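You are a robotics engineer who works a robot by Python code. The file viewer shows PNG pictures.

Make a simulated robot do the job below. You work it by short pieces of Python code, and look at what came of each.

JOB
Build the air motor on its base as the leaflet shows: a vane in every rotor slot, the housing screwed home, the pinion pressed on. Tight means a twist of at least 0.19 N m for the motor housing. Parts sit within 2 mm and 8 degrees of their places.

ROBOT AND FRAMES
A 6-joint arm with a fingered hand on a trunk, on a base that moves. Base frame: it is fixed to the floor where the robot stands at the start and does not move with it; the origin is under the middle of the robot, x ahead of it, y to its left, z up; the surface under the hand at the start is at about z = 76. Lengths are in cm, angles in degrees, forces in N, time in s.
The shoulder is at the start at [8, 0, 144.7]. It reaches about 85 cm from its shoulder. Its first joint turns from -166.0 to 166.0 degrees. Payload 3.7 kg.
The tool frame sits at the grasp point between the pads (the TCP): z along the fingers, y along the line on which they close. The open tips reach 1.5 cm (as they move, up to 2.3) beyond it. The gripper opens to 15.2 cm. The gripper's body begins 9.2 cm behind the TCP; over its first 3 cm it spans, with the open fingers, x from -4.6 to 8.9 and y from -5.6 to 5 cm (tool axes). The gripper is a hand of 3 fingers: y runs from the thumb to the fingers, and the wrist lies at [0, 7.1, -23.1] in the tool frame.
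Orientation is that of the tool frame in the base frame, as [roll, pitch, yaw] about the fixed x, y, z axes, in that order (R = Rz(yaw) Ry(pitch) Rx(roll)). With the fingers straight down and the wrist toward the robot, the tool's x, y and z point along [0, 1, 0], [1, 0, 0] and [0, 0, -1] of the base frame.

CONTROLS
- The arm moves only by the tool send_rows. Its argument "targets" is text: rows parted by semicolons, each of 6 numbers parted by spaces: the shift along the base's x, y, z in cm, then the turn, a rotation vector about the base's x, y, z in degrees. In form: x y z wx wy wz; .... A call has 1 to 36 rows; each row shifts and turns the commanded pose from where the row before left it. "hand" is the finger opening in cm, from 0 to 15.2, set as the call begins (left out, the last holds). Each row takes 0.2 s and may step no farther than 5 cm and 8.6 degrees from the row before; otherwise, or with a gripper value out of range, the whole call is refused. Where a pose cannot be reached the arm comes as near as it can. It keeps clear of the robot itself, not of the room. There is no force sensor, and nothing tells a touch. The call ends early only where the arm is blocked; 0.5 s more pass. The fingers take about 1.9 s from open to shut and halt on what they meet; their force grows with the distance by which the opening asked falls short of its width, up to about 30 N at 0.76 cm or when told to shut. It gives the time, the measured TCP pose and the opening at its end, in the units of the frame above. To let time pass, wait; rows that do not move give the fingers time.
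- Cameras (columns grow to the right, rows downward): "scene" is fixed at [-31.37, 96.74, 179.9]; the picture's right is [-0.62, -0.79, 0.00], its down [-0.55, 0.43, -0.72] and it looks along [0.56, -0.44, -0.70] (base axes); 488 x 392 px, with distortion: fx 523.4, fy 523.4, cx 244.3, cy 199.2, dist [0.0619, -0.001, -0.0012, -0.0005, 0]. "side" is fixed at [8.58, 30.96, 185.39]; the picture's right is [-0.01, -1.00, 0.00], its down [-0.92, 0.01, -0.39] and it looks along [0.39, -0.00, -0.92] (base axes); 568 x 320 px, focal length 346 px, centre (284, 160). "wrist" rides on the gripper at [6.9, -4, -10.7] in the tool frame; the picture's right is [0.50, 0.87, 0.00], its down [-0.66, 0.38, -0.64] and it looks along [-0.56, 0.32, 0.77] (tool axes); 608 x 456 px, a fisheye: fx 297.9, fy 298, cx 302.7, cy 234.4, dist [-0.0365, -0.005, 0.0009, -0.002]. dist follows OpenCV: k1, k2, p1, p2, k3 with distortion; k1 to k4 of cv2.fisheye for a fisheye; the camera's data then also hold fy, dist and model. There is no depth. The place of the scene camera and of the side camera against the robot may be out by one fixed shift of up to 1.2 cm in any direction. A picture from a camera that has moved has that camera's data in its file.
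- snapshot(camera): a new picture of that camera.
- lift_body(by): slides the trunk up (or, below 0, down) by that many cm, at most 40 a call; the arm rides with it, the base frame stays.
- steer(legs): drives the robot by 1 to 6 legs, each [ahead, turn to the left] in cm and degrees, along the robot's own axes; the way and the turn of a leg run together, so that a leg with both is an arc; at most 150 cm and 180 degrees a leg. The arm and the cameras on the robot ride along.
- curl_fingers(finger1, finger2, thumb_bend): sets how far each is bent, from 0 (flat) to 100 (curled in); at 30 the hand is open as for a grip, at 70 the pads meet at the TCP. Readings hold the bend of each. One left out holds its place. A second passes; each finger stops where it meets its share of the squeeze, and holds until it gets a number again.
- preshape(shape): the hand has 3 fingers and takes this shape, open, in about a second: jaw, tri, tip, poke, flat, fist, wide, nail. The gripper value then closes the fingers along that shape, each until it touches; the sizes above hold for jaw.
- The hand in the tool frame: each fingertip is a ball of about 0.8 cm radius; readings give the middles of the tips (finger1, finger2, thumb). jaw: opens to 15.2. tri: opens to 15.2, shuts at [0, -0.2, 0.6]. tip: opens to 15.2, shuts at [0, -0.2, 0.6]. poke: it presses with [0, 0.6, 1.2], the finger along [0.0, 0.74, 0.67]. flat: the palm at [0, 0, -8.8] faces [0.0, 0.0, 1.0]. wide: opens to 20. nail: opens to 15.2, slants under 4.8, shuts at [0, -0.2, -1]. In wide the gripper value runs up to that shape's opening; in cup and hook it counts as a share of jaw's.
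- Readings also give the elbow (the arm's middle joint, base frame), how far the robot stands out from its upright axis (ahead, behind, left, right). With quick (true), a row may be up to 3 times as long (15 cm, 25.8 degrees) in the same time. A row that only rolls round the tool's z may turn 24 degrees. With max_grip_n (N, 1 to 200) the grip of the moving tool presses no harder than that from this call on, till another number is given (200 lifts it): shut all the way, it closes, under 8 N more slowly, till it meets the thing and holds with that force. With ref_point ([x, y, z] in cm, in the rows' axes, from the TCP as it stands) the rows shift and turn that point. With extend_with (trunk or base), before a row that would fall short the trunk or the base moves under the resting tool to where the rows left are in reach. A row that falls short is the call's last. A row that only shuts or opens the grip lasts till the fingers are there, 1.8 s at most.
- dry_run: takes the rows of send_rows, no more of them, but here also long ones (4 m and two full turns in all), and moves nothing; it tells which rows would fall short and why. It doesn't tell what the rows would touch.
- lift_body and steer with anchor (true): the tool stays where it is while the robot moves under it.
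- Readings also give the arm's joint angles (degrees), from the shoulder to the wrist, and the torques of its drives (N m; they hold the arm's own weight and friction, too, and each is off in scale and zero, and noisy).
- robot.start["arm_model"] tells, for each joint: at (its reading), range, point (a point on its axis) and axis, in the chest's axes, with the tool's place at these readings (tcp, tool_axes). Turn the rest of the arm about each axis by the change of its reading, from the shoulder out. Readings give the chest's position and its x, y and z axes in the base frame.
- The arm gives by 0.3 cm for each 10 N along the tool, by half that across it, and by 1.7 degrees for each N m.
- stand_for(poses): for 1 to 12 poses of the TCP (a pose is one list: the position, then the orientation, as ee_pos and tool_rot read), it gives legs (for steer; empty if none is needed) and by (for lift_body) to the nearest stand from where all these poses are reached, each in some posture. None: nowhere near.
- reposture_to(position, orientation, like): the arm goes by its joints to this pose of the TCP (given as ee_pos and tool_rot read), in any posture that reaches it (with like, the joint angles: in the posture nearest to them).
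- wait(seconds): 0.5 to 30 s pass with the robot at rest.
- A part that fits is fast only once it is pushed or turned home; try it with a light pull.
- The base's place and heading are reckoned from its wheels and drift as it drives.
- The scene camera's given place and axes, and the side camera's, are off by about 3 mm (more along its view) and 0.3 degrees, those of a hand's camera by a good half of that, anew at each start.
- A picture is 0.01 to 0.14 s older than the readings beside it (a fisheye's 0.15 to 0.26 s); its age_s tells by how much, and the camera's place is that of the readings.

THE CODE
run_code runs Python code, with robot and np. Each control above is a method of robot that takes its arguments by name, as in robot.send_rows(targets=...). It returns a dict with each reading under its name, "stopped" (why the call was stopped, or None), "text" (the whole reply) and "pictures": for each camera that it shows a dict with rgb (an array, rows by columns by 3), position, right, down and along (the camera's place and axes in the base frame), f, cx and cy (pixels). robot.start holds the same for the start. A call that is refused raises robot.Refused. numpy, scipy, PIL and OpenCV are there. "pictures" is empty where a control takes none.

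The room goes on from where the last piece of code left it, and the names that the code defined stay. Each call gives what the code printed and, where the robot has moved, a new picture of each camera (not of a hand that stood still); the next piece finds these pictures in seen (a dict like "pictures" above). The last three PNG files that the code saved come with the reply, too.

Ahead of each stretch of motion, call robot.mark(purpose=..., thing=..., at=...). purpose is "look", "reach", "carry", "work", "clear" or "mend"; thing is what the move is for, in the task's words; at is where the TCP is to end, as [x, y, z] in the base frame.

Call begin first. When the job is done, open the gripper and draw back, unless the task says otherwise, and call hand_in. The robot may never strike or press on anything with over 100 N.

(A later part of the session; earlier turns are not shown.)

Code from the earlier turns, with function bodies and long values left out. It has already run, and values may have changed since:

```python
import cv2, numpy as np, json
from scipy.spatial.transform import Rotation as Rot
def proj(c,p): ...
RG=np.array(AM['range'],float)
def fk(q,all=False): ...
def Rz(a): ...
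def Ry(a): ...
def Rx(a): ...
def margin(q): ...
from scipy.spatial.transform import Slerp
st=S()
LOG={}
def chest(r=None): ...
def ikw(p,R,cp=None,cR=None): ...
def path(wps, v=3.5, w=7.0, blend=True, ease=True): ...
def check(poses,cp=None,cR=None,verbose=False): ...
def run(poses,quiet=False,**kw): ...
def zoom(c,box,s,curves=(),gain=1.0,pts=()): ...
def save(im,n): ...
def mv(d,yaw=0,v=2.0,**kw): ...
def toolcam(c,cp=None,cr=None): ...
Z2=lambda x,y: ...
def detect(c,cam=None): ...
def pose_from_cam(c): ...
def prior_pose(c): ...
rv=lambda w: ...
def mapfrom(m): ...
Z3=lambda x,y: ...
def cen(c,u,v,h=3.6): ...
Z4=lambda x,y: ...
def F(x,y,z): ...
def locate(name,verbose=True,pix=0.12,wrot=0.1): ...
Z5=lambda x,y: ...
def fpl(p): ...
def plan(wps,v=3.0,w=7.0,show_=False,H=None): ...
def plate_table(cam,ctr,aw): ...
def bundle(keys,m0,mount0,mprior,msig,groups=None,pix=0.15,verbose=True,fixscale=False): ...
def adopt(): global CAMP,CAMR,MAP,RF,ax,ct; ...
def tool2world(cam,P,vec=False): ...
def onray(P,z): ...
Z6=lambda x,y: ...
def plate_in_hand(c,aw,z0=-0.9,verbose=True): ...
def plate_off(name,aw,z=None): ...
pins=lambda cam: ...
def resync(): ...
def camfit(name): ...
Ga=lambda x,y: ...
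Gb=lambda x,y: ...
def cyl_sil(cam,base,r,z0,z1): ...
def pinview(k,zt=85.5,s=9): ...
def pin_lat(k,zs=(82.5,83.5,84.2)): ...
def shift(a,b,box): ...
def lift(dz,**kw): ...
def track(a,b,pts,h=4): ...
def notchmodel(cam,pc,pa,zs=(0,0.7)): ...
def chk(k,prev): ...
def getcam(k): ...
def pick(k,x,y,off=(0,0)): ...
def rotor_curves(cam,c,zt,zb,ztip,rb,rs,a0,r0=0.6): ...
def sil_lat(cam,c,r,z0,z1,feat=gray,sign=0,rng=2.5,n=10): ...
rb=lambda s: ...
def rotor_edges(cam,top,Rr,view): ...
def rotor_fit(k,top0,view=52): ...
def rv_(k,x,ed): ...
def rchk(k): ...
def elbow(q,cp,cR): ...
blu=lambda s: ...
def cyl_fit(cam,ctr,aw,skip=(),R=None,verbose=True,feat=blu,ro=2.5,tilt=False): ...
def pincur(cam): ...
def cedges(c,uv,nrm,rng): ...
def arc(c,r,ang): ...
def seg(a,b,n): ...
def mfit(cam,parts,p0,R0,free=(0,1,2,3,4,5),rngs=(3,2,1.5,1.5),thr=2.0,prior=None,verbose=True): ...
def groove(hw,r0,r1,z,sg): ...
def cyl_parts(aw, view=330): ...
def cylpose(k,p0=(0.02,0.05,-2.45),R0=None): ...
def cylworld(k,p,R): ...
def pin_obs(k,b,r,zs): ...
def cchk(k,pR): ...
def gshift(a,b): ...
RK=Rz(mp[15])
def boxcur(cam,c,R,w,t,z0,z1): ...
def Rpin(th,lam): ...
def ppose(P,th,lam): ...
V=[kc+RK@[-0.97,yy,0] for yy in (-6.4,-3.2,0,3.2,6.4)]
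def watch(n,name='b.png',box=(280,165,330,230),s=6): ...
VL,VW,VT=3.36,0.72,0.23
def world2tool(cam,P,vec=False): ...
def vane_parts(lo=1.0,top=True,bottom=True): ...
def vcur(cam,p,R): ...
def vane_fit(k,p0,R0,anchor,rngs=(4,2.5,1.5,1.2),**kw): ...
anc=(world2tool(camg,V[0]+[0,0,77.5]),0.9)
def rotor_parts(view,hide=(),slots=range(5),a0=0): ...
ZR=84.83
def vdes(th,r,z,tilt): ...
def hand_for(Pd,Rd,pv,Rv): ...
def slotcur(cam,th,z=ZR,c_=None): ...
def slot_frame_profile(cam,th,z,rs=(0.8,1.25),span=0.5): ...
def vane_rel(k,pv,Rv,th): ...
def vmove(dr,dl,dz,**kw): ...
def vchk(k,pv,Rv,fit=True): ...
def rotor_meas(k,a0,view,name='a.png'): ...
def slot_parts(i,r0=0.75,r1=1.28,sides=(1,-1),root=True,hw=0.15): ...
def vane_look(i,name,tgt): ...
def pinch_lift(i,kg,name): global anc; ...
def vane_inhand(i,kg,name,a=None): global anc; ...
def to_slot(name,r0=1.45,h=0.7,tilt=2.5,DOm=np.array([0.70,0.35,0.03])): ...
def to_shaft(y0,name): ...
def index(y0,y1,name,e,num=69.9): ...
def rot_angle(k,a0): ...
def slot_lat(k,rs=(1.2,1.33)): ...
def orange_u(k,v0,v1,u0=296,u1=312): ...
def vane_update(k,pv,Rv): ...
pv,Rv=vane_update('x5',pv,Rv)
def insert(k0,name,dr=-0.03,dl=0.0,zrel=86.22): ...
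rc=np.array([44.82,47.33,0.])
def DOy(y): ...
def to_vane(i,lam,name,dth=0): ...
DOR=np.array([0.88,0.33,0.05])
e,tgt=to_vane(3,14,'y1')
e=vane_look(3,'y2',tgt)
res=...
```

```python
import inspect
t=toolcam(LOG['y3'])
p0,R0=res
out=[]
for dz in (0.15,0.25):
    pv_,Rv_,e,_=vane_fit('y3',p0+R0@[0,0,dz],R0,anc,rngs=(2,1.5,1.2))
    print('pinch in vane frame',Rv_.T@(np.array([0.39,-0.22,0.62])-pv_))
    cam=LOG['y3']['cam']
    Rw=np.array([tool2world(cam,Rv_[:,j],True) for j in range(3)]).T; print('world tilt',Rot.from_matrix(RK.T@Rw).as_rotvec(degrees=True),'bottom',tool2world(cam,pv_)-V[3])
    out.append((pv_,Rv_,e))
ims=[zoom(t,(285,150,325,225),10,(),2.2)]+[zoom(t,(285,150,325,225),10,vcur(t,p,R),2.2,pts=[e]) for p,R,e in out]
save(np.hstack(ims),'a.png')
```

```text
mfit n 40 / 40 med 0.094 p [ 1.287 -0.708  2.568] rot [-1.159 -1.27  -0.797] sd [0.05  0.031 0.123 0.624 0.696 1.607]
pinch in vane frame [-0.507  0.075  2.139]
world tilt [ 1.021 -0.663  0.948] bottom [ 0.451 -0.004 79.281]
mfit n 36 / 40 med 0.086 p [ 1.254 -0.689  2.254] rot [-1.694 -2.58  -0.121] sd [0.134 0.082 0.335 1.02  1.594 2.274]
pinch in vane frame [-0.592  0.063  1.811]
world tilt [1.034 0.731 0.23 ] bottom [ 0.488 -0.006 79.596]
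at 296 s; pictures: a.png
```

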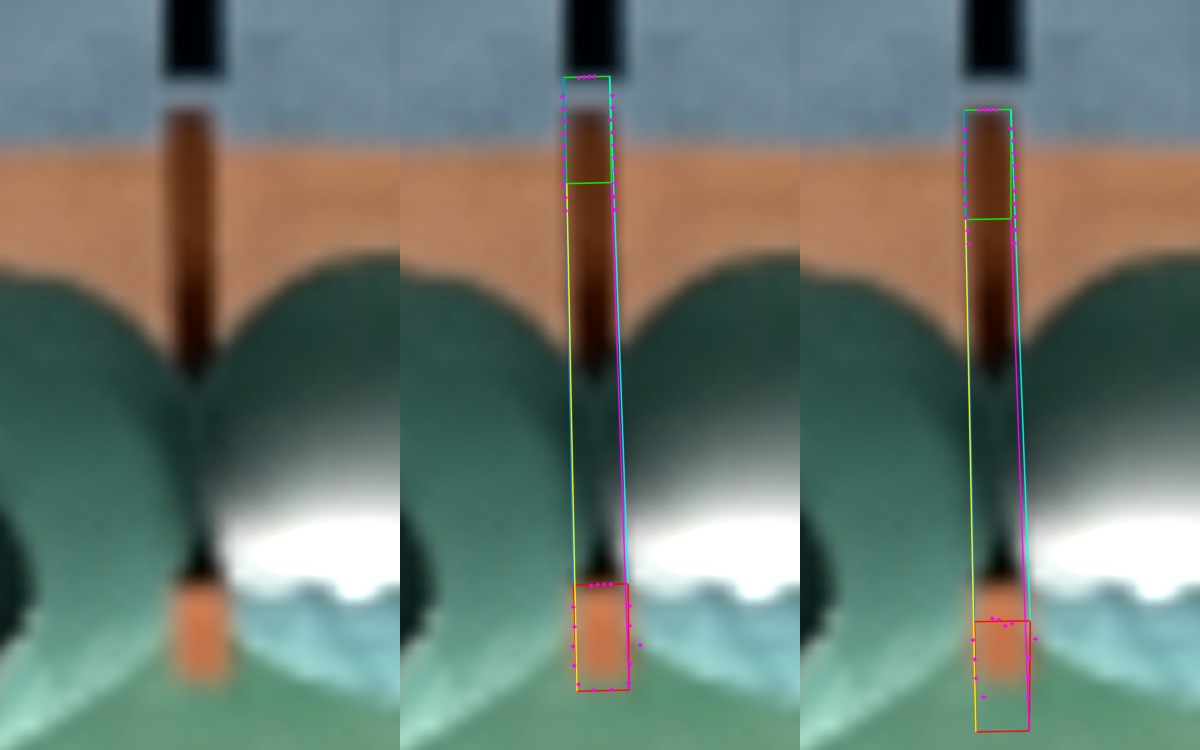

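```python
print(list(LOG.keys())[-60:])
print(VW,VT,VL)
cam=LOG['y3']['cam']
p0,R0=res
for nm,P in (('foot out',p0+R0@[VW/2,0,0]),('top out',p0+R0@[VW/2,0,VL]),('top in',p0+R0@[-VW/2,0,VL])):
    print(nm,proj(t,P))
print('pinch',R0.T@(np.array([0.39,-0.22,0.62])-p0))
Rw=np.array([tool2world(cam,R0[:,j],True) for j in range(3)]).T; print('world tilt',Rot.from_matrix(RK.T@Rw).as_rotvec(degrees=True),'bottom',tool2world(cam,p0)-V[3])
print('previous pv',pv,Rv)
for nm,P in (('foot out',pv+Rv@[VW/2,0,0]),('top out',pv+Rv@[VW/2,0,VL]),('top in',pv+Rv@[-VW/2,0,VL])):
    print(nm,proj(t,P))
```

```text
['c1', 'c2', 'c3', 'c4', 'c5', 'c6', 'c7', 'c8', 'c9', 'c10', 'c11', 'v1', 'v2', 'v3', 'v4', 'v5', 'v6', 'v7', 'v8', '_t0', '_t1', '_t2', '_t3', '_t4', '_t5', 'v9', 'v10', 'v11', 'v12', 'v13', 'v14', 'i1', 'i2', 'w1', 'w2', 'w3g', 'w3', 'w4', 'w5', 'w6', 'w7', 'w8', 'w9', 'i3', 'i4', 'x1', 'x2', 'x3g', 'x3', 'x4', 'x5', 'x6a', 'x6b', 'x6c', 'i5', 'i6', 'y1', 'y2', 'y3g', 'y3']
0.72 0.23 3.36
foot out [303.136 157.182]
top out [304.705 207.842]
top in [304.674 217.732]
pinch [-0.181  0.072  2.464]
world tilt [ 1.173 -2.353  0.103] bottom [ 0.202  0.017 78.96 ]
previous pv [ 0.613 -0.385  3.17 ] [[ 0.864 -0.491 -0.107]
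 [-0.484 -0.871  0.088]
 [-0.137 -0.024 -0.99 ]]
foot out [302.321 164.5  ]
top out [303.764 207.361]
top in [303.557 218.785]
at 296 s; pictures: none, as the robot has not moved
```

```python
ims=[zoom(toolcam(LOG[k]),(290,150,320,225),8,(),2.2) for k in ('w3','x3','y3g','y3')]
save(np.hstack(ims),'a.png')
for k in ('w3','x3','y3g','y3'):
    cam=LOG[k]['cam']; print(k, cam['position'], tool2world(cam,[0,0,0]), tool2world(cam,[0.39,-0.22,0.62]), [np.round(tool2world(cam,v,True),3) for v in np.eye(3)])
print(V[3]); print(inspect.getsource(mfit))
```

```text
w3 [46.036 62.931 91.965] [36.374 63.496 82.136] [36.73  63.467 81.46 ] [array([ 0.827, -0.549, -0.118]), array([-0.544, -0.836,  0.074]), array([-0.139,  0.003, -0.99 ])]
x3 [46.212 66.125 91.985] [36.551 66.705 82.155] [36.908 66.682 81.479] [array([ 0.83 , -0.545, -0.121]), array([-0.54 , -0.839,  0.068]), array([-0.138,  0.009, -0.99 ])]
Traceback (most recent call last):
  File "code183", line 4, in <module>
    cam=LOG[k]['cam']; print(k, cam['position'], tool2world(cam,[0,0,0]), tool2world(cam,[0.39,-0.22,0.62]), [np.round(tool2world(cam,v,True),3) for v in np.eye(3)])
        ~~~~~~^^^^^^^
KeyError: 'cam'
at 296 s; pictures: a.png
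```

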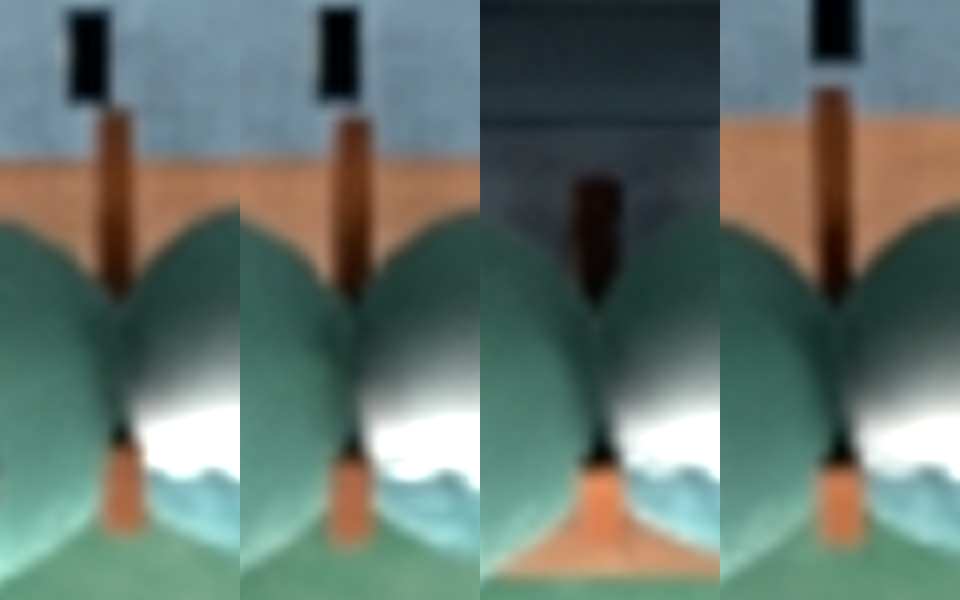

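```python
from scipy.optimize import least_squares
def vane_edges(k,u0=None):
    pass
cam=LOG['y3']['cam']; t=toolcam(LOG['y3'])
pr_=world2tool(cam,V[3]+[0,0,78.66]); Rr_=np.array([world2tool(cam,RK[:,j],True) for j in range(3)]).T
def vv(p,R): return np.array([proj(t,p+R@[VW/2,0,0])[1],proj(t,p+R@[VW/2,0,VL])[1],proj(t,p+R@[-VW/2,0,VL])[1]])
print('rack pose pred',vv(pr_,Rr_), 'pinch',Rr_.T@(np.array([0.39,-0.22,0.62])-pr_))
# vane 3 for comparison
cam3=LOG['x3']['cam']; p3=world2tool(cam3,V[2]+[0,0,78.66]); R3=np.array([world2tool(cam3,RK[:,j],True) for j in range(3)]).T
print('vane 3 rack pose pred',vv(p3,R3),'fit',vv(pv,Rv))
obs=np.array([160.7,208.0,218.3])
def mk(x):
    R=Rr_@Ry(x[2]); pin=pr_+Rr_@[0,0,2.6]; p=pin+Rr_@[x[0],0,x[1]]-R@[0,0,2.6]; return p,R
s=least_squares(lambda x:np.r_[(vv(*mk(x))-obs)/0.3,x/[0.08,0.08,2.0]],[0,0,0.]); print(s.x,s.fun); p,R=mk(s.x); print(vv(p,R),'pinch',R.T@(np.array([0.39,-0.22,0.62])-p))
```

```text
rack pose pred [156.394 203.534 213.913] pinch [-0.082  0.049  2.755]
vane 3 rack pose pred [159.856 201.472 213.004] fit [164.5   207.361 218.785]
[-0.145  0.147  0.673] [-0.199 -0.203 -0.067 -1.807  1.84   0.336]
[160.64  207.939 218.28 ] pinch [0.063 0.049 2.609]
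at 296 s; pictures: none, as the robot has not moved
```

```python
pv3,Rv3=pv.copy(),Rv.copy()
print('vane3 pinch',Rv3.T@(np.array([0.39,-0.22,0.62])-pv3))
pv,Rv=p,R
for _ in range(2): pv,Rv=vane_update('y3',pv,Rv)
print('pinch',Rv.T@(np.array([0.39,-0.22,0.62])-pv))
Rw=np.array([tool2world(cam,Rv[:,j],True) for j in range(3)]).T; print('world tilt',Rot.from_matrix(RK.T@Rw).as_rotvec(degrees=True))
anc=(pv+Rv@[0,0,0.9],0.9)
TH=-54.7
for tilt in (2.5,1.5,0.5):
    Pd,Rd=vdes(TH,1.3,ZR+0.8,tilt); ph,Rh=hand_for(Pd,Rd,pv,Rv); pc=ph-np.array([0.66,0.45,0.05])
    print(tilt,pc,[check([(pc+[0,0,dz],Rh)]) for dz in (-1.5,0,2,3)], Rot.from_matrix(Rh).as_euler('xyz',degrees=True))
save(np.hstack([zoom(t,(285,150,325,225),10,(),2.2),zoom(t,(285,150,325,225),10,vcur(t,pv,Rv),2.2)]),'a.png')
```

```text
vane3 pinch [0.076 0.028 2.564]
vane update: foot 0.0 top -0.042
vane update: foot -0.0 top -0.0
pinch [0.063 0.08  2.608]
world tilt [ 0.826  0.673 -0.005]
2.5 [44.938 45.947 88.899] [np.float64(3.250585074215678), np.float64(2.1279112621256218), np.float64(0.7036661697962359), np.float64(0.01462464160977106)] [171.328  12.905 -85.736]
1.5 [44.904 45.995 88.897] [np.float64(2.5867251868872927), np.float64(1.5211312599781763), np.float64(0.17180029272373076), np.float64(-0.4800449867101406)] [171.856  12.047 -85.622]
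0.5 [44.871 46.042 88.894] [np.float64(1.8776516534358052), np.float64(0.8723550039439942), np.float64(-0.39814480268825037), np.float64(-1.0109651090567695)] [172.379  11.189 -85.517]
at 296 s; pictures: a.png
```

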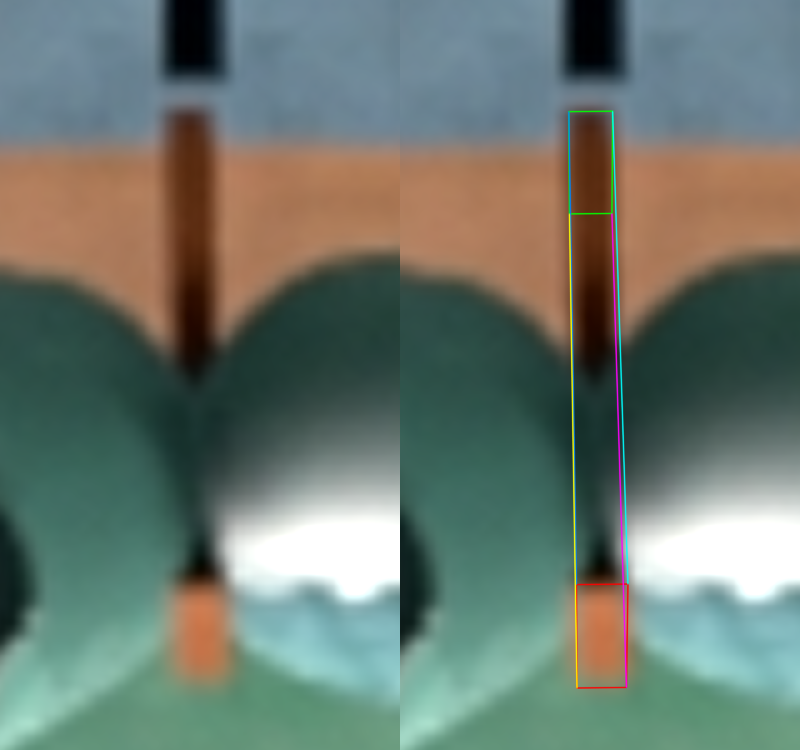

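```python
robot.mark(purpose='carry',thing='vane 4',at=[45.5,46.4,86.9])
o=to_slot('y4',r0=1.3,h=0.8,DOm=np.array([0.66,0.45,0.05])); print(o)
if o is not None:
    slot_lat('y4')
```

```text
rows 12 min margin -2.9 at 6 max joint step 7.0 last q [ 74.801 -10.842   0.    109.025  17.733 -69.416 170.806]
margin -2.9317234391012335
None
at 296 s; pictures: none, as the robot has not moved
```

```python
Pd,Rd=vdes(TH,1.3,ZR+0.8,2.5); ph,Rh=hand_for(Pd,Rd,pv,Rv); pc=ph-np.array([0.66,0.45,0.05])
p0=st.p.copy(); mid=p0*0.35+0.65*pc; mid[2]=90.6
for fr in ([0.15,0.7],[0.1,0.55]):
    Rm=Slerp([0,1],Rot.from_matrix([st.R,Rh]))(fr).as_matrix()
    ps=plan([(p0*0.9+0.1*pc+[0,0,2.0],Rm[0]),(mid,Rm[1]),(pc+[0,0.3,2.0],Rh),(pc+[0,0,1.3],Rh)],v=2.8,show_=True)
print(RG)
```

```text
rows 12 min margin -2.9 at 6 max joint step 7.0 last q [ 74.801 -10.842   0.    109.025  17.733 -69.416 170.806]
[36.365 68.908 82.845] -36 [ 22.975  -2.393   0.     84.509  18.842 -51.767 167.563] 4.4
[36.998 67.215 84.715] -42 [ 25.917  -5.129   0.     91.542  16.483 -55.25  172.155] -0.2
[37.837 64.966 85.736] -47 [ 30.374  -7.461   0.     96.096  15.901 -57.396 173.425] -1.4
[38.677 62.717 86.756] -52 [ 35.164  -9.41    0.    100.164  15.567 -59.55  174.242] -2.2
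[39.516 60.469 87.777] -57 [ 40.252 -10.961   0.    103.791  15.432 -61.749 174.695] -2.7
[40.356 58.22  88.797] -62 [ 45.576 -12.097   0.    107.005  15.442 -64.02  174.885] -2.9
[41.195 55.971 89.818] -66 [ 51.05  -12.8     0.    109.827  15.537 -66.375 174.932] -2.9
[42.059 53.68  90.621] -71 [ 56.696 -13.036   0.    111.781  15.792 -68.402 174.648] -2.6
[43.    51.25  90.712] -76 [ 62.662 -12.753   0.    111.754  16.432 -69.154 173.475] -1.5
[43.941 48.819 90.803] -81 [ 68.389 -12.044   0.    111.365  16.914 -69.91  172.575] -0.6
[44.883 46.388 90.894] -85 [ 73.771 -10.945   0.    110.622  17.195 -70.608 172.04 ] -0.0
[44.938 45.947 90.199] -86 [ 74.801 -10.842   0.    109.025  17.733 -69.416 170.806] 1.2
rows 12 min margin 0.1 at 10 max joint step 6.9 last q [ 74.801 -10.842   0.    109.025  17.733 -69.416 170.806]
[36.372 68.89  82.865] -36 [ 23.09   -2.301   0.     84.458  19.349 -52.076 166.513] 5.5
[37.027 67.136 84.751] -39 [ 26.357  -4.839   0.     91.329  18.132 -56.122 168.814] 3.2
[37.887 64.833 85.796] -44 [ 31.056  -7.082   0.     95.864  18.088 -58.599 169.009] 3.0
[38.747 62.53  86.841] -48 [ 36.103  -8.918   0.     99.895  18.273 -61.099 168.789] 3.2
[39.606 60.227 87.886] -52 [ 41.454 -10.329   0.    103.464  18.631 -63.663 168.255] 3.7
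[40.466 57.924 88.931] -56 [ 47.034 -11.297   0.    106.596  19.102 -66.317 167.525] 4.5
[41.326 55.621 89.977] -60 [ 52.742 -11.803   0.    109.309  19.626 -69.06  166.726] 5.3
[42.199 53.317 90.635] -65 [ 58.374 -11.999   0.    110.915  19.704 -70.718 166.801] 5.2
[43.093 51.01  90.721] -72 [ 63.76  -12.013   0.    111.13   19.051 -70.703 168.228] 3.8
[43.986 48.704 90.807] -79 [ 68.921 -11.646   0.    111.022  18.256 -70.69  169.893] 2.1
[44.88  46.397 90.894] -85 [ 73.769 -10.928   0.    110.606  17.275 -70.649 171.88 ] 0.1
[44.938 45.947 90.199] -86 [ 74.801 -10.842   0.    109.025  17.733 -69.416 170.806] 1.2
[[-164.  164.]
 [ -66.  124.]
 [   0.    0.]
 [   2.  147.]
 [-164.  164.]
 [-115.   55.]
 [-172.  172.]]
at 296 s; pictures: none, as the robot has not moved
```

```python
sp,sR=st.p.copy(),st.R; st.p,st.R=ps[-1]; ps2=ps+path([(pc,Rh)],v=0.7); st.p,st.R=sp,sR
print(check(ps2))
r=run(ps2)
o=vchk('y4',pv,Rv); print(o); slot_lat('y4')
```

```text
0.11995317148262075
t 299.5 stopped None pos [45.55, 46.3, 89.14] rot [171.4, 12.8, -85.8] w 0.0 bend [70.0, 59.0, 70.0]
  tips [[0.86, 0.44, 0.56], [-2.47, 1.52, 0.52], [0.02, -0.89, 0.62]] q [73.7, -9.8, 0.0, 105.5, 17.4, -66.6, 171.2] tq [0.09, 5.37, -0.23, 5.35, 0.44, 0.51, -0.07] chest [15.56, 35.64, 147.36] [15.76, 35.79, 68.3]
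  err [0.612 0.353 0.241] [-0.099 -0.077 -0.08 ]
y4 n 5 rms 0.32 d [-0.024 -0.008 -0.098 -0.087 -0.043  0.09 ] fit [45.713 46.403 89.046] fit-cmd [0.775 0.456 0.146] sd [0.026 0.024 0.038]
rotor centre [-0.025 -0.011]
vane bottom r,lat,z [1.374 0.095 0.897] rot [-0.033  2.292  0.031] pinch [ 1.533  0.182 88.332]
mfit n 40 / 40 med 0.135 p [ 0.813 -0.547  3.188] rot [ 1.723 -0.772 -0.845] sd [0.018 0.016 0.041 0.503 0.454 1.626]
vane bottom r,lat,z [1.376 0.206 0.882] rot [1.995 2.107 0.395] pinch [ 1.533  0.182 88.332]
[1.399 0.106 0.897]
slot edges [-0.143  0.137] mid -0.003
at 300 s; pictures: scene, wrist, side, a.png
```

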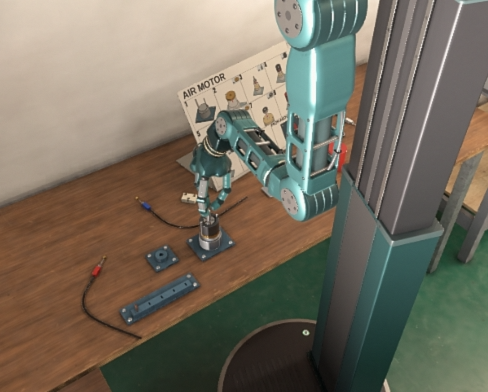

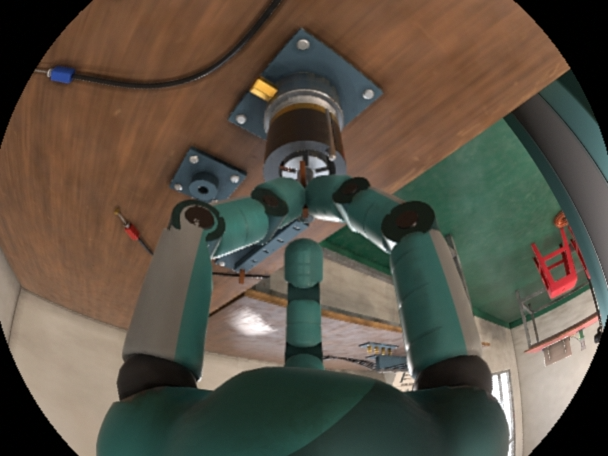

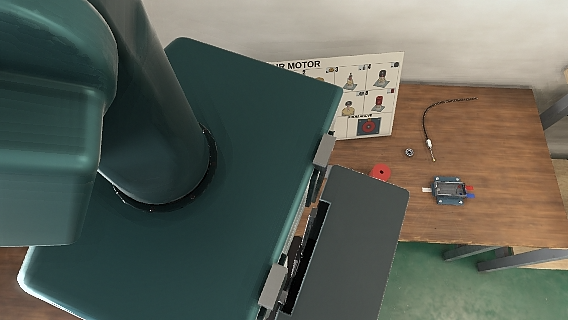

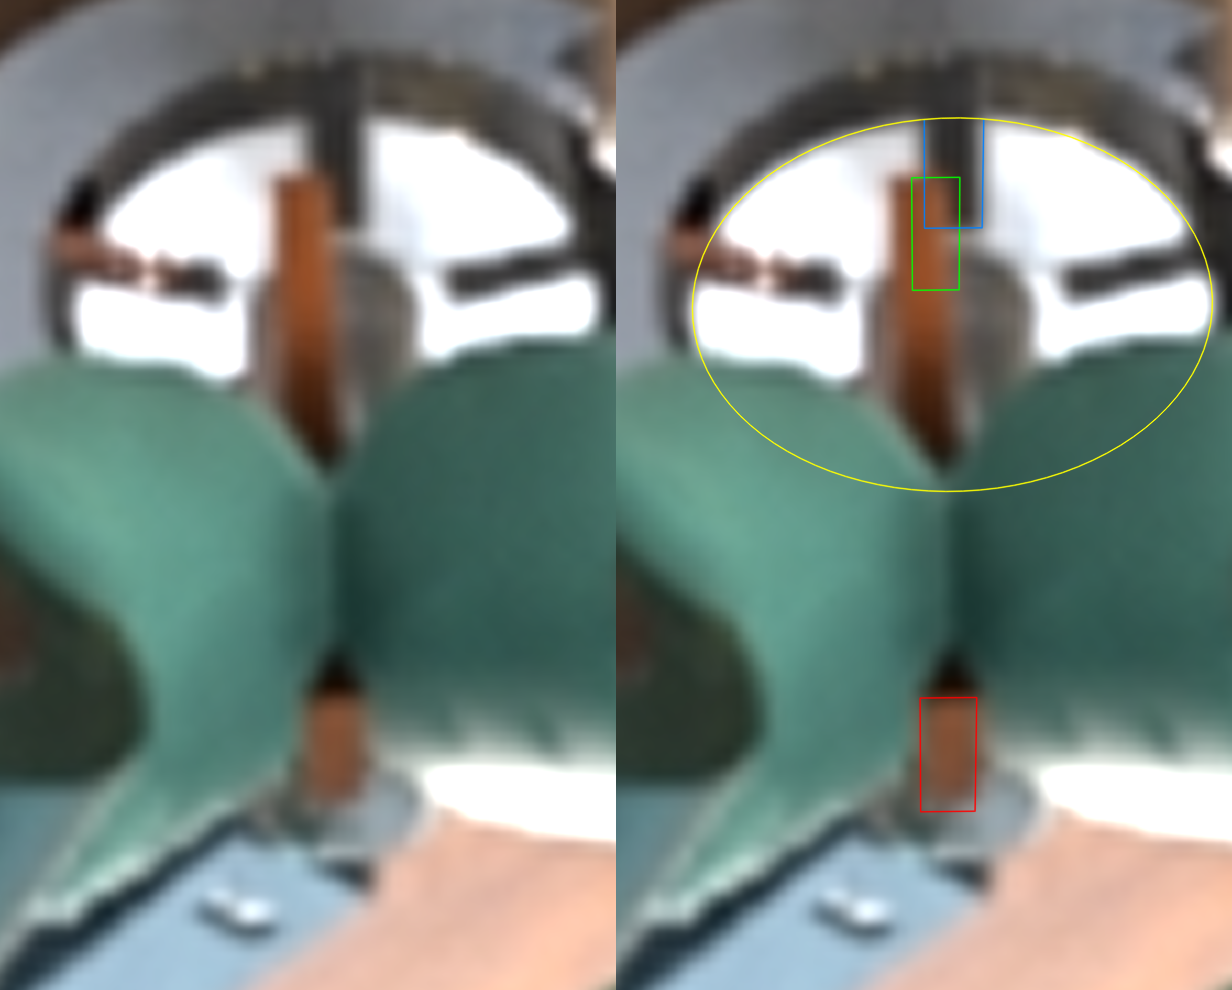

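```python
for _ in range(2): pv,Rv=vane_update('y4',pv,Rv)
b,rot=vane_rel('y4',pv,Rv,TH)
cam=LOG['y4']['cam']; foot=tool2world(cam,pv); tcp=tool2world(cam,[0,0,0])
dR=Rz(TH)@Rx(-0.7*rot[0])@Rz(-TH)
d=Rz(TH)@[1.2-b[0]-0.01,-b[1]+0.0,0]+[0,0,ZR+0.22-b[2]]
newp=st.p+(foot+dR@(tcp-foot)-tcp)+d; newR=dR@st.R
print(newp-st.p,check([(newp,newR),(newp-[0,0,1.5],newR)]))
if check([(newp,newR)])>0:
    ps=path([(newp,newR)],v=0.35,ease=False); r=run(ps)
    o=vchk('y5',pv,Rv); print(o); slot_lat('y5')
```

```text
vane update: foot 0.072 top -0.013
vane update: foot -0.0 top -0.0
vane bottom r,lat,z [1.374 0.181 0.897] rot [ 1.652  2.292 -0.002] pinch [ 1.533  0.182 88.332]
[-0.199  0.084 -0.678] 1.3322046908139669
t 300.9 stopped None pos [45.35, 46.55, 88.42] rot [170.4, 12.1, -86.0] w 0.0 bend [70.0, 59.0, 70.0]
  tips [[0.86, 0.44, 0.56], [-2.47, 1.52, 0.52], [0.02, -0.89, 0.62]] q [72.7, -9.8, 0.0, 104.6, 16.0, -66.3, 172.1] tq [-0.27, 4.16, -0.36, 5.58, 0.25, 0.47, -0.01] chest [15.6, 35.63, 147.36] [15.76, 35.79, 68.3]
  err [0.611 0.518 0.198] [-0.2   -0.098 -0.061]
y5 n 5 rms 0.24 d [-0.111 -0.122  0.002 -0.143 -0.039  0.085] fit [45.33  46.529 88.482] fit-cmd [0.592 0.497 0.26 ] sd [0.024 0.022 0.038]
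rotor centre [-0.039  0.009]
vane bottom r,lat,z [ 1.058 -0.13   0.334] rot [ 0.419  2.167 -0.008] pinch [ 1.211 -0.072 87.769]
mfit n 39 / 40 med 0.213 p [ 0.822 -0.541  3.19 ] rot [ 0.065  0.476 -2.108] sd [0.02  0.022 0.043 0.652 0.584 2.136]
vane bottom r,lat,z [ 1.064 -0.114  0.316] rot [0.756 1.809 2.098] pinch [ 1.211 -0.072 87.769]
[ 1.097 -0.139  0.334]
slot edges [-0.144  0.158] mid 0.007
at 301 s; pictures: scene, wrist, side, a.png
```

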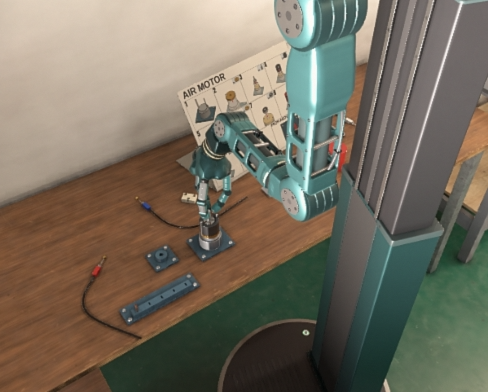

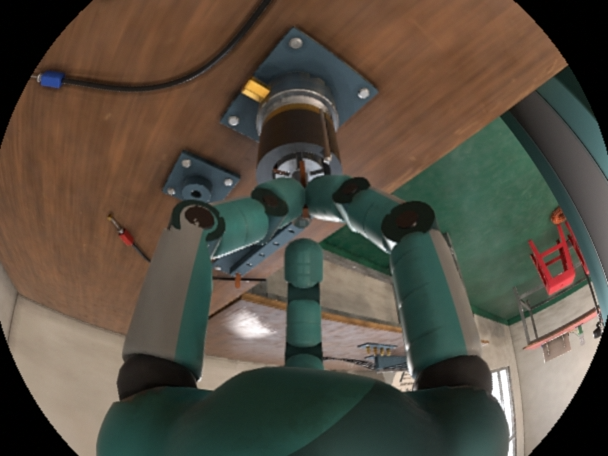

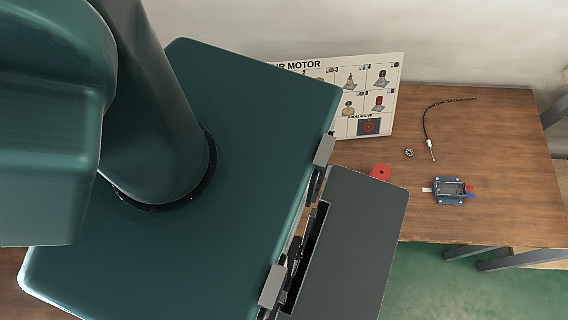

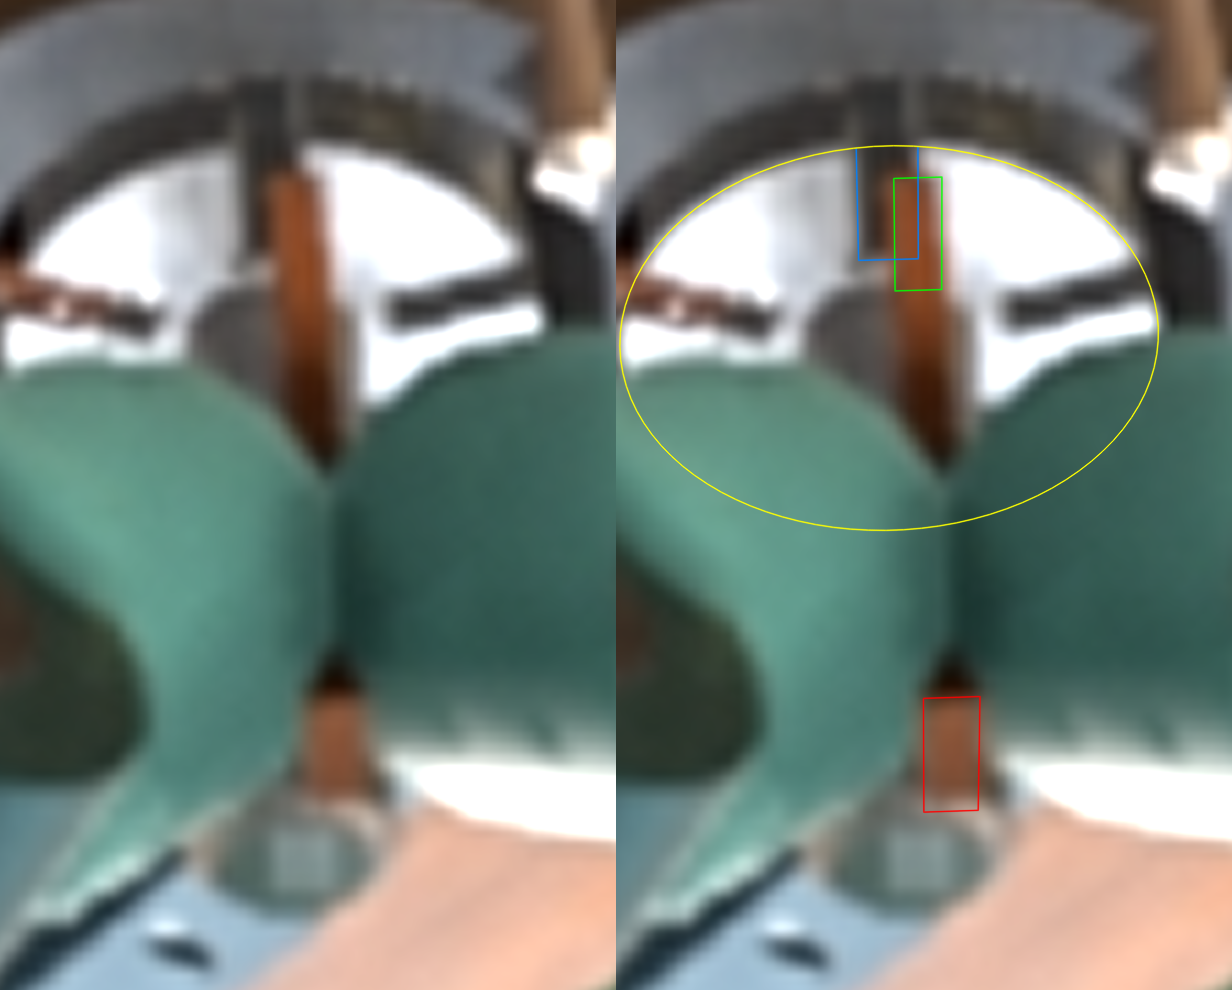

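```python
r=vmove(0.07,0.09,-0.12)
o=vchk('y6',pv,Rv); print(o); slot_lat('y6'); _=vane_update('y6',pv,Rv)
```

```text
t 301.9 stopped None pos [45.48, 46.57, 88.26] rot [170.4, 12.1, -86.0] w 0.0 bend [70.0, 59.0, 70.0]
  tips [[0.86, 0.44, 0.56], [-2.47, 1.52, 0.52], [0.02, -0.89, 0.62]] q [72.6, -9.5, 0.0, 103.9, 16.1, -65.9, 172.1] tq [-0.03, 5.03, -0.45, 5.36, 0.45, 0.48, -0.08] chest [15.59, 35.63, 147.36] [15.76, 35.79, 68.3]
  err [0.628 0.543 0.158] [-0.2   -0.098 -0.061]
y6 n 6 rms 0.26 d [-0.082 -0.082 -0.031 -0.138 -0.029 -0.001] fit [45.505 46.547 88.283] fit-cmd [0.652 0.52  0.181] sd [0.023 0.02  0.038]
rotor centre [-0.034  0.014]
vane bottom r,lat,z [1.142 0.023 0.135] rot [ 0.423  2.197 -0.1  ] pinch [ 1.296  0.08  87.57 ]
mfit n 38 / 40 med 0.159 p [ 0.829 -0.549  3.195] rot [ 0.371  0.47  -0.372] sd [0.02  0.018 0.042 0.567 0.529 1.805]
vane bottom r,lat,z [1.155 0.041 0.109] rot [0.598 1.619 0.264] pinch [ 1.296  0.08  87.57 ]
[1.176 0.01  0.135]
slot edges [-0.109  0.143] mid 0.017
vane update: foot 0.019 top -0.002
at 302 s; pictures: scene, wrist, side, a.png
```

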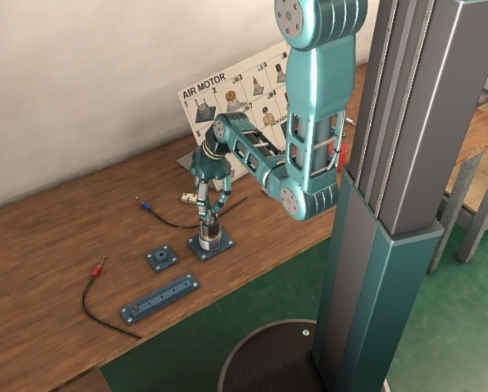

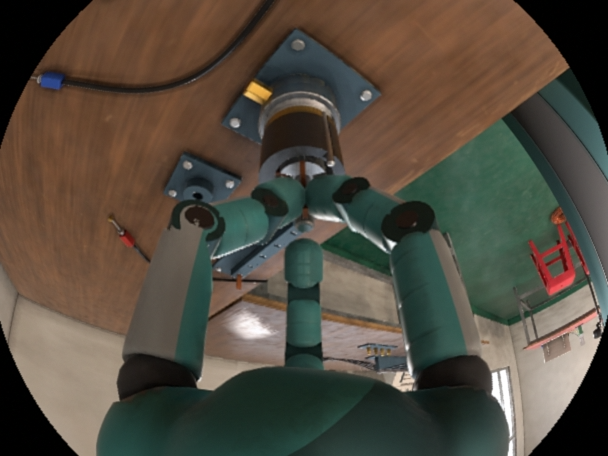

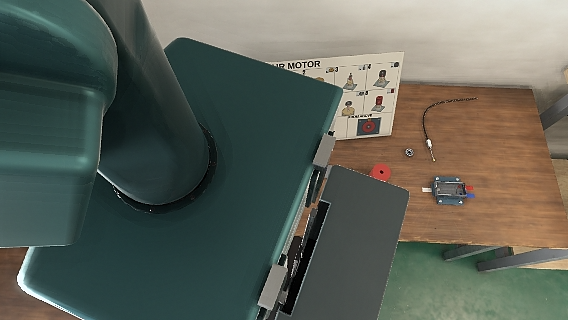

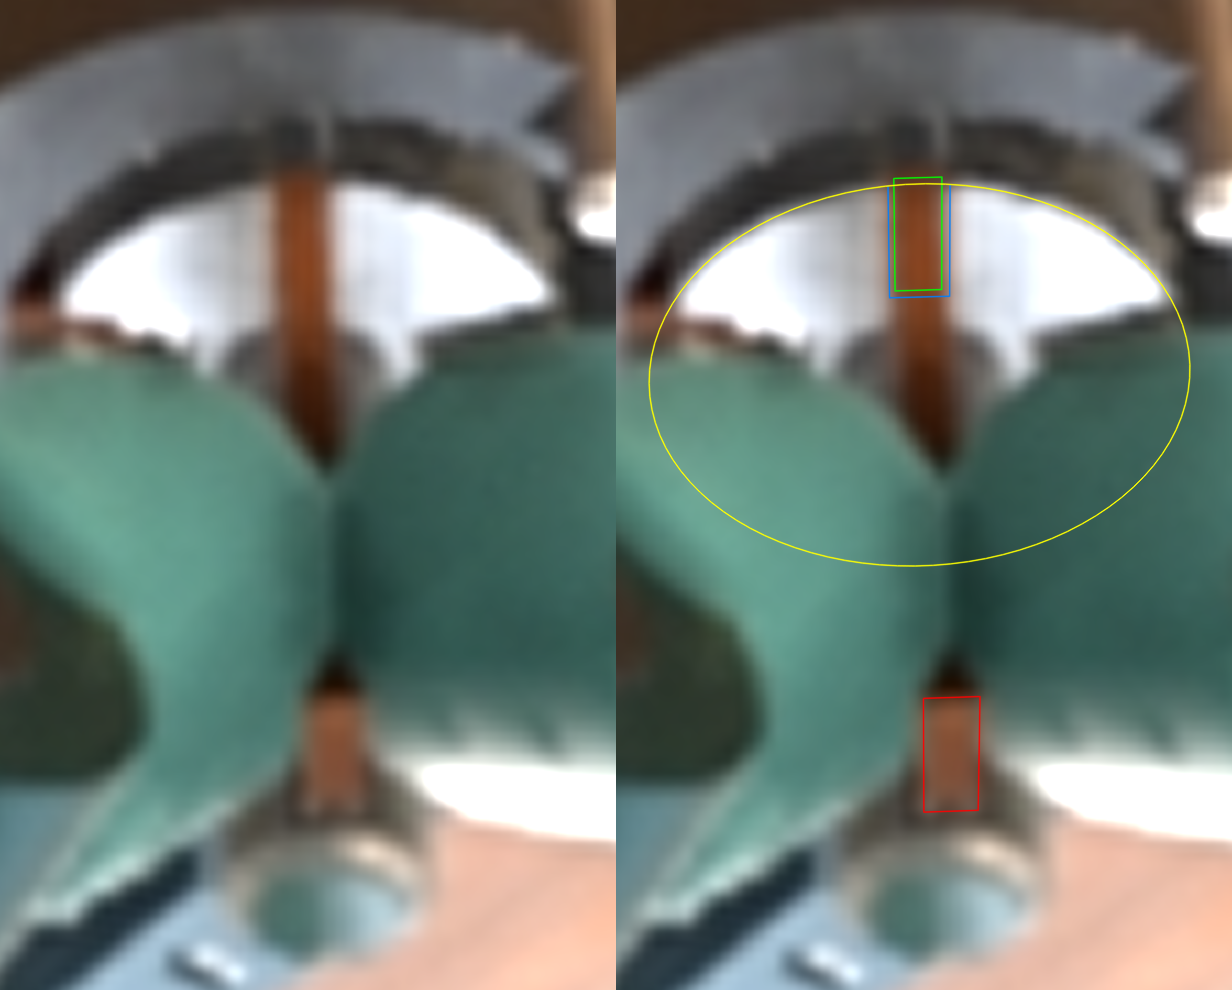

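```python
ok=insert('y6','y7',dr=-0.04,zrel=86.33); print(ok)
```

```text
t 303.3 stopped None pos [45.55, 46.59, 87.82] rot [170.4, 12.1, -86.0] w 0.0 bend [70.0, 59.0, 70.0]
  tips [[0.86, 0.44, 0.56], [-2.47, 1.52, 0.52], [0.02, -0.89, 0.62]] q [72.6, -9.3, 0.0, 102.5, 16.2, -64.8, 171.8] tq [0.2, 4.4, -0.3, 5.77, 0.4, 0.42, -0.05] chest [15.59, 35.63, 147.36] [15.76, 35.79, 68.3]
  err [0.698 0.563 0.218] [-0.2   -0.098 -0.061]
y7a n 6 rms 0.26 d [-0.2    0.136 -0.111 -0.258 -0.023 -0.074] fit [45.504 46.573 87.745] fit-cmd [0.651 0.547 0.144] sd [0.023 0.019 0.045]
rotor centre [-0.056  0.011]
vane bottom r,lat,z [ 1.124  0.036 -0.402] rot [ 0.4    2.12  -0.192] pinch [ 1.275  0.094 87.033]
[ 1.18   0.025 -0.402] top shift [ 0.05 -0.2 ]
t 304.6 stopped None pos [45.38, 46.59, 87.07] rot [170.3, 12.1, -86.0] w 0.0 bend [70.0, 59.0, 70.0]
  tips [[0.86, 0.44, 0.56], [-2.47, 1.52, 0.52], [0.02, -0.89, 0.62]] q [72.4, -9.3, 0.0, 100.9, 16.3, -63.2, 171.5] tq [-0.46, 4.41, -0.14, 5.3, 0.4, 0.5, -0.05] chest [15.58, 35.63, 147.36] [15.76, 35.79, 68.3]
  err [0.538 0.514 0.171] [-0.207 -0.    -0.039]
y7b n 6 rms 0.27 d [-0.039  0.041 -0.029 -0.232 -0.065  0.017] fit [45.487 46.668 86.99 ] fit-cmd [0.645 0.591 0.091] sd [0.023 0.018 0.041]
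rotor centre [-0.018 -0.033]
vane bottom r,lat,z [ 1.038  0.077 -1.157] rot [ 0.4    2.101 -0.106] pinch [ 1.188  0.135 86.278]
[ 1.056  0.109 -1.157] top shift [ 0.17 -0.27]
t 306.4 stopped None pos [45.39, 46.6, 87.08] rot [170.4, 12.1, -86.0] w 0.89 bend [68.0, 59.0, 66.0]
  tips [[1.04, 0.55, 0.61], [-2.47, 1.52, 0.52], [0.04, -1.57, 0.63]] q [72.4, -9.4, 0.0, 100.9, 16.3, -63.1, 171.5] tq [0.1, 4.96, -0.38, 5.39, 0.37, 0.4, -0.08] chest [15.59, 35.63, 147.36] [15.76, 35.79, 68.3]
y7c n 4 rms 0.29 d [-0.028  0.024 -0.025 -0.151  0.019  0.084] fit [45.503 46.652 87.004] fit-cmd [0.662 0.575 0.105] sd [0.022 0.021 0.038]
True
at 307 s; pictures: scene, wrist, side, a.png, b.png
```

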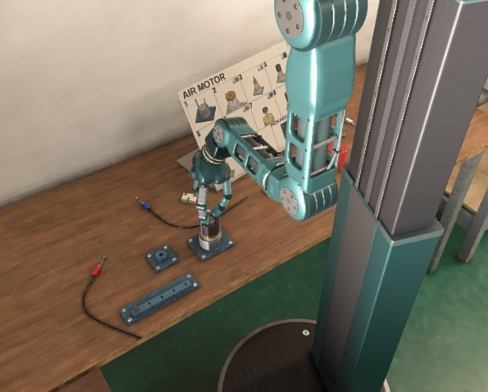

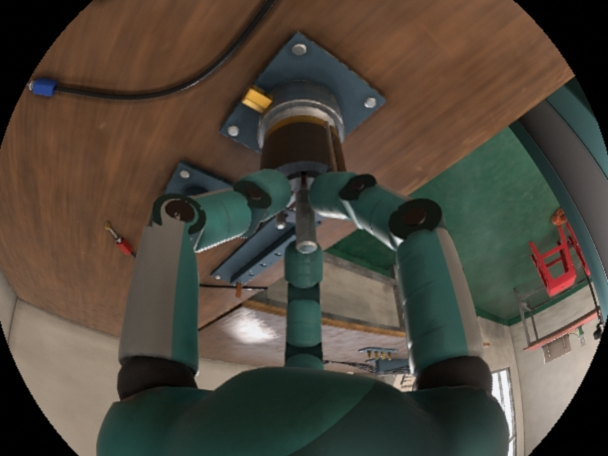

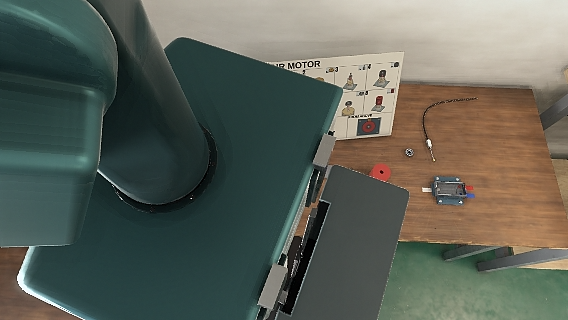

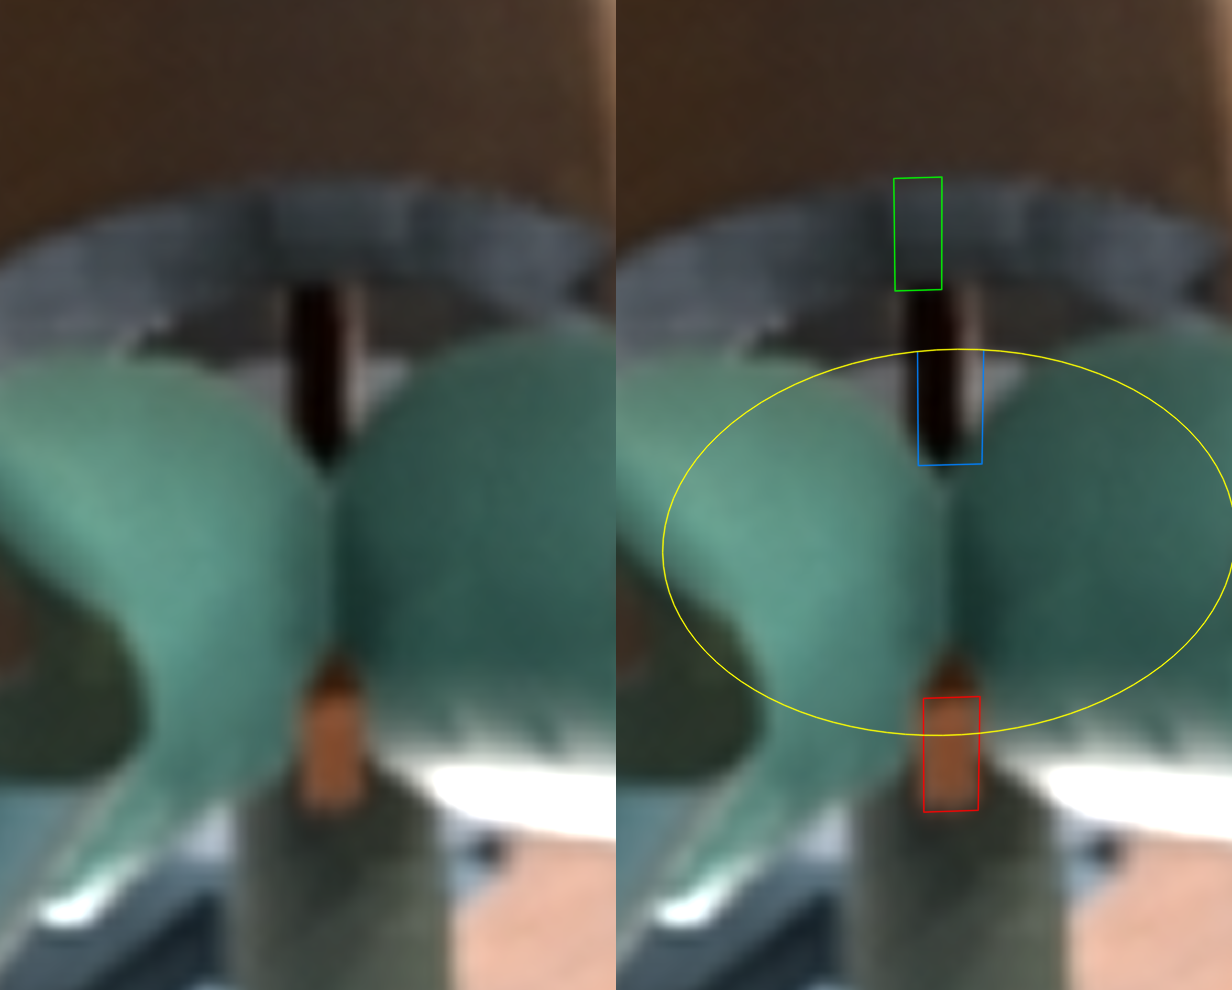

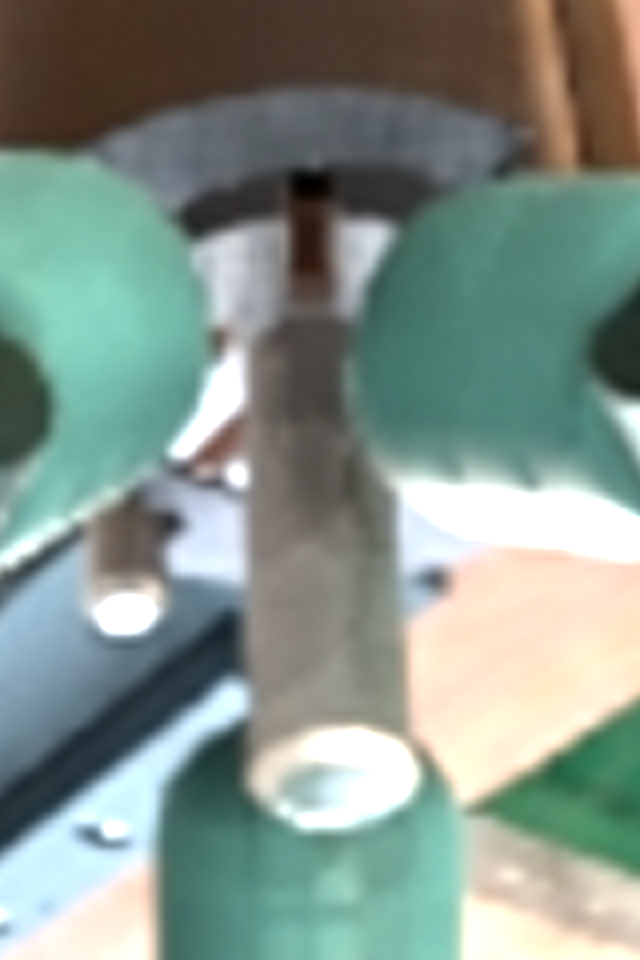

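```python
cp,cR=chest()
def fkw(q):
    p,R=fk(q); return cp+cR@p,cR@R
def yawof(R): return np.degrees(np.arctan2(R[1,0]+R[0,1],R[0,0]-R[1,1]))
def leanof(R): return np.degrees(np.arccos(-R[2,2]))
R176=Rz(176.8)
for lam in (9,10,11,12,13):
    tgt=V[4]+R176@[0.12,0.06,0]+[0,0,79.5]
    p,R=ppose(tgt,176.8,lam); p=p-DOR
    print(lam,[round(check([(p+[0,0,dz],R)]),1) for dz in (0,2,3,4,6)],ikw(p,R))
q0=ikw(st.p+[0,0,2.7],st.R); print(q0,margin(q0))
p,R=ppose(tgt,176.8,11.5); p=p-DOR
q1=ikw(p+[0,0,2.5],R)
for s in np.linspace(0,1,13):
    q=q0+(q1-q0)*s; a,b=fkw(q); print(round(s,2),a,round(yawof(b)),round(leanof(b),1),q)
```

```text
9 [np.float64(16.2), np.float64(8.3), np.float64(5.1), np.float64(2.1), np.float64(-3.4)] [  5.458  27.032   0.     35.625  -2.681 -98.776   9.227]
10 [np.float64(16.1), np.float64(8.3), np.float64(5.1), np.float64(2.2), np.float64(-3.2)] [  4.912  26.428   0.     36.749  -3.108 -98.938  10.134]
11 [np.float64(16.0), np.float64(8.4), np.float64(5.2), np.float64(2.3), np.float64(-3.0)] [  4.361  25.875   0.     37.747  -3.541 -99.041  11.045]
12 [np.float64(15.9), np.float64(8.5), np.float64(5.4), np.float64(2.5), np.float64(-2.9)] [  3.807  25.369   0.     38.633  -3.98  -99.096  11.959]
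13 [np.float64(15.9), np.float64(8.6), np.float64(5.5), np.float64(2.6), np.float64(-2.7)] [  3.248  24.903   0.     39.42   -4.425 -99.107  12.879]
[ 73.73  -10.423   0.    107.584  16.503 -68.99  171.736] 0.2635331034935007
0.0 [44.827 46.08  89.587] -85 15.6 [ 73.73  -10.423   0.    107.584  16.503 -68.99  171.736]
0.08 [44.367 45.91  87.98 ] -68 14.5 [ 67.926  -7.748   0.    102.889  14.802 -72.254 158.331]
0.17 [44.593 45.882 86.881] -50 18.2 [ 62.122  -5.072   0.     98.194  13.101 -75.519 144.926]
0.25 [45.417 46.309 86.159] -31 23.4 [ 56.319  -2.396   0.     93.499  11.4   -78.783 131.521]
0.33 [46.623 47.435 85.677] -12 28.2 [ 50.515   0.279   0.     88.804   9.699 -82.047 118.116]
0.42 [47.901 49.393 85.308] 8 31.8 [ 44.711   2.955   0.     84.109   7.999 -85.311 104.711]
0.5 [48.905 52.181 84.949] 29 34.0 [ 38.907   5.63    0.     79.414   6.298 -88.576  91.306]
0.58 [49.298 55.663 84.539] 50 34.4 [ 33.103   8.306   0.     74.719   4.597 -91.84   77.901]
0.67 [48.809 59.581 84.058] 70 33.0 [ 27.3    10.981   0.     70.024   2.896 -95.104  64.496]
0.75 [47.275 63.6   83.537] 91 29.9 [ 21.496  13.657   0.     65.328   1.195 -98.368  51.091]
0.83 [44.661 67.35  83.048] 110 25.2 [  15.692   16.333    0.      60.633   -0.506 -101.632   37.686]
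0.92 [41.069 70.488 82.699] 129 19.0 [   9.888   19.008    0.      55.938   -2.207 -104.897   24.281]
1.0 [36.711 72.741 82.617] 147 11.5 [   4.084   21.684    0.      51.243   -3.907 -108.161   10.876]
at 307 s; pictures: none, as the robot has not moved
```

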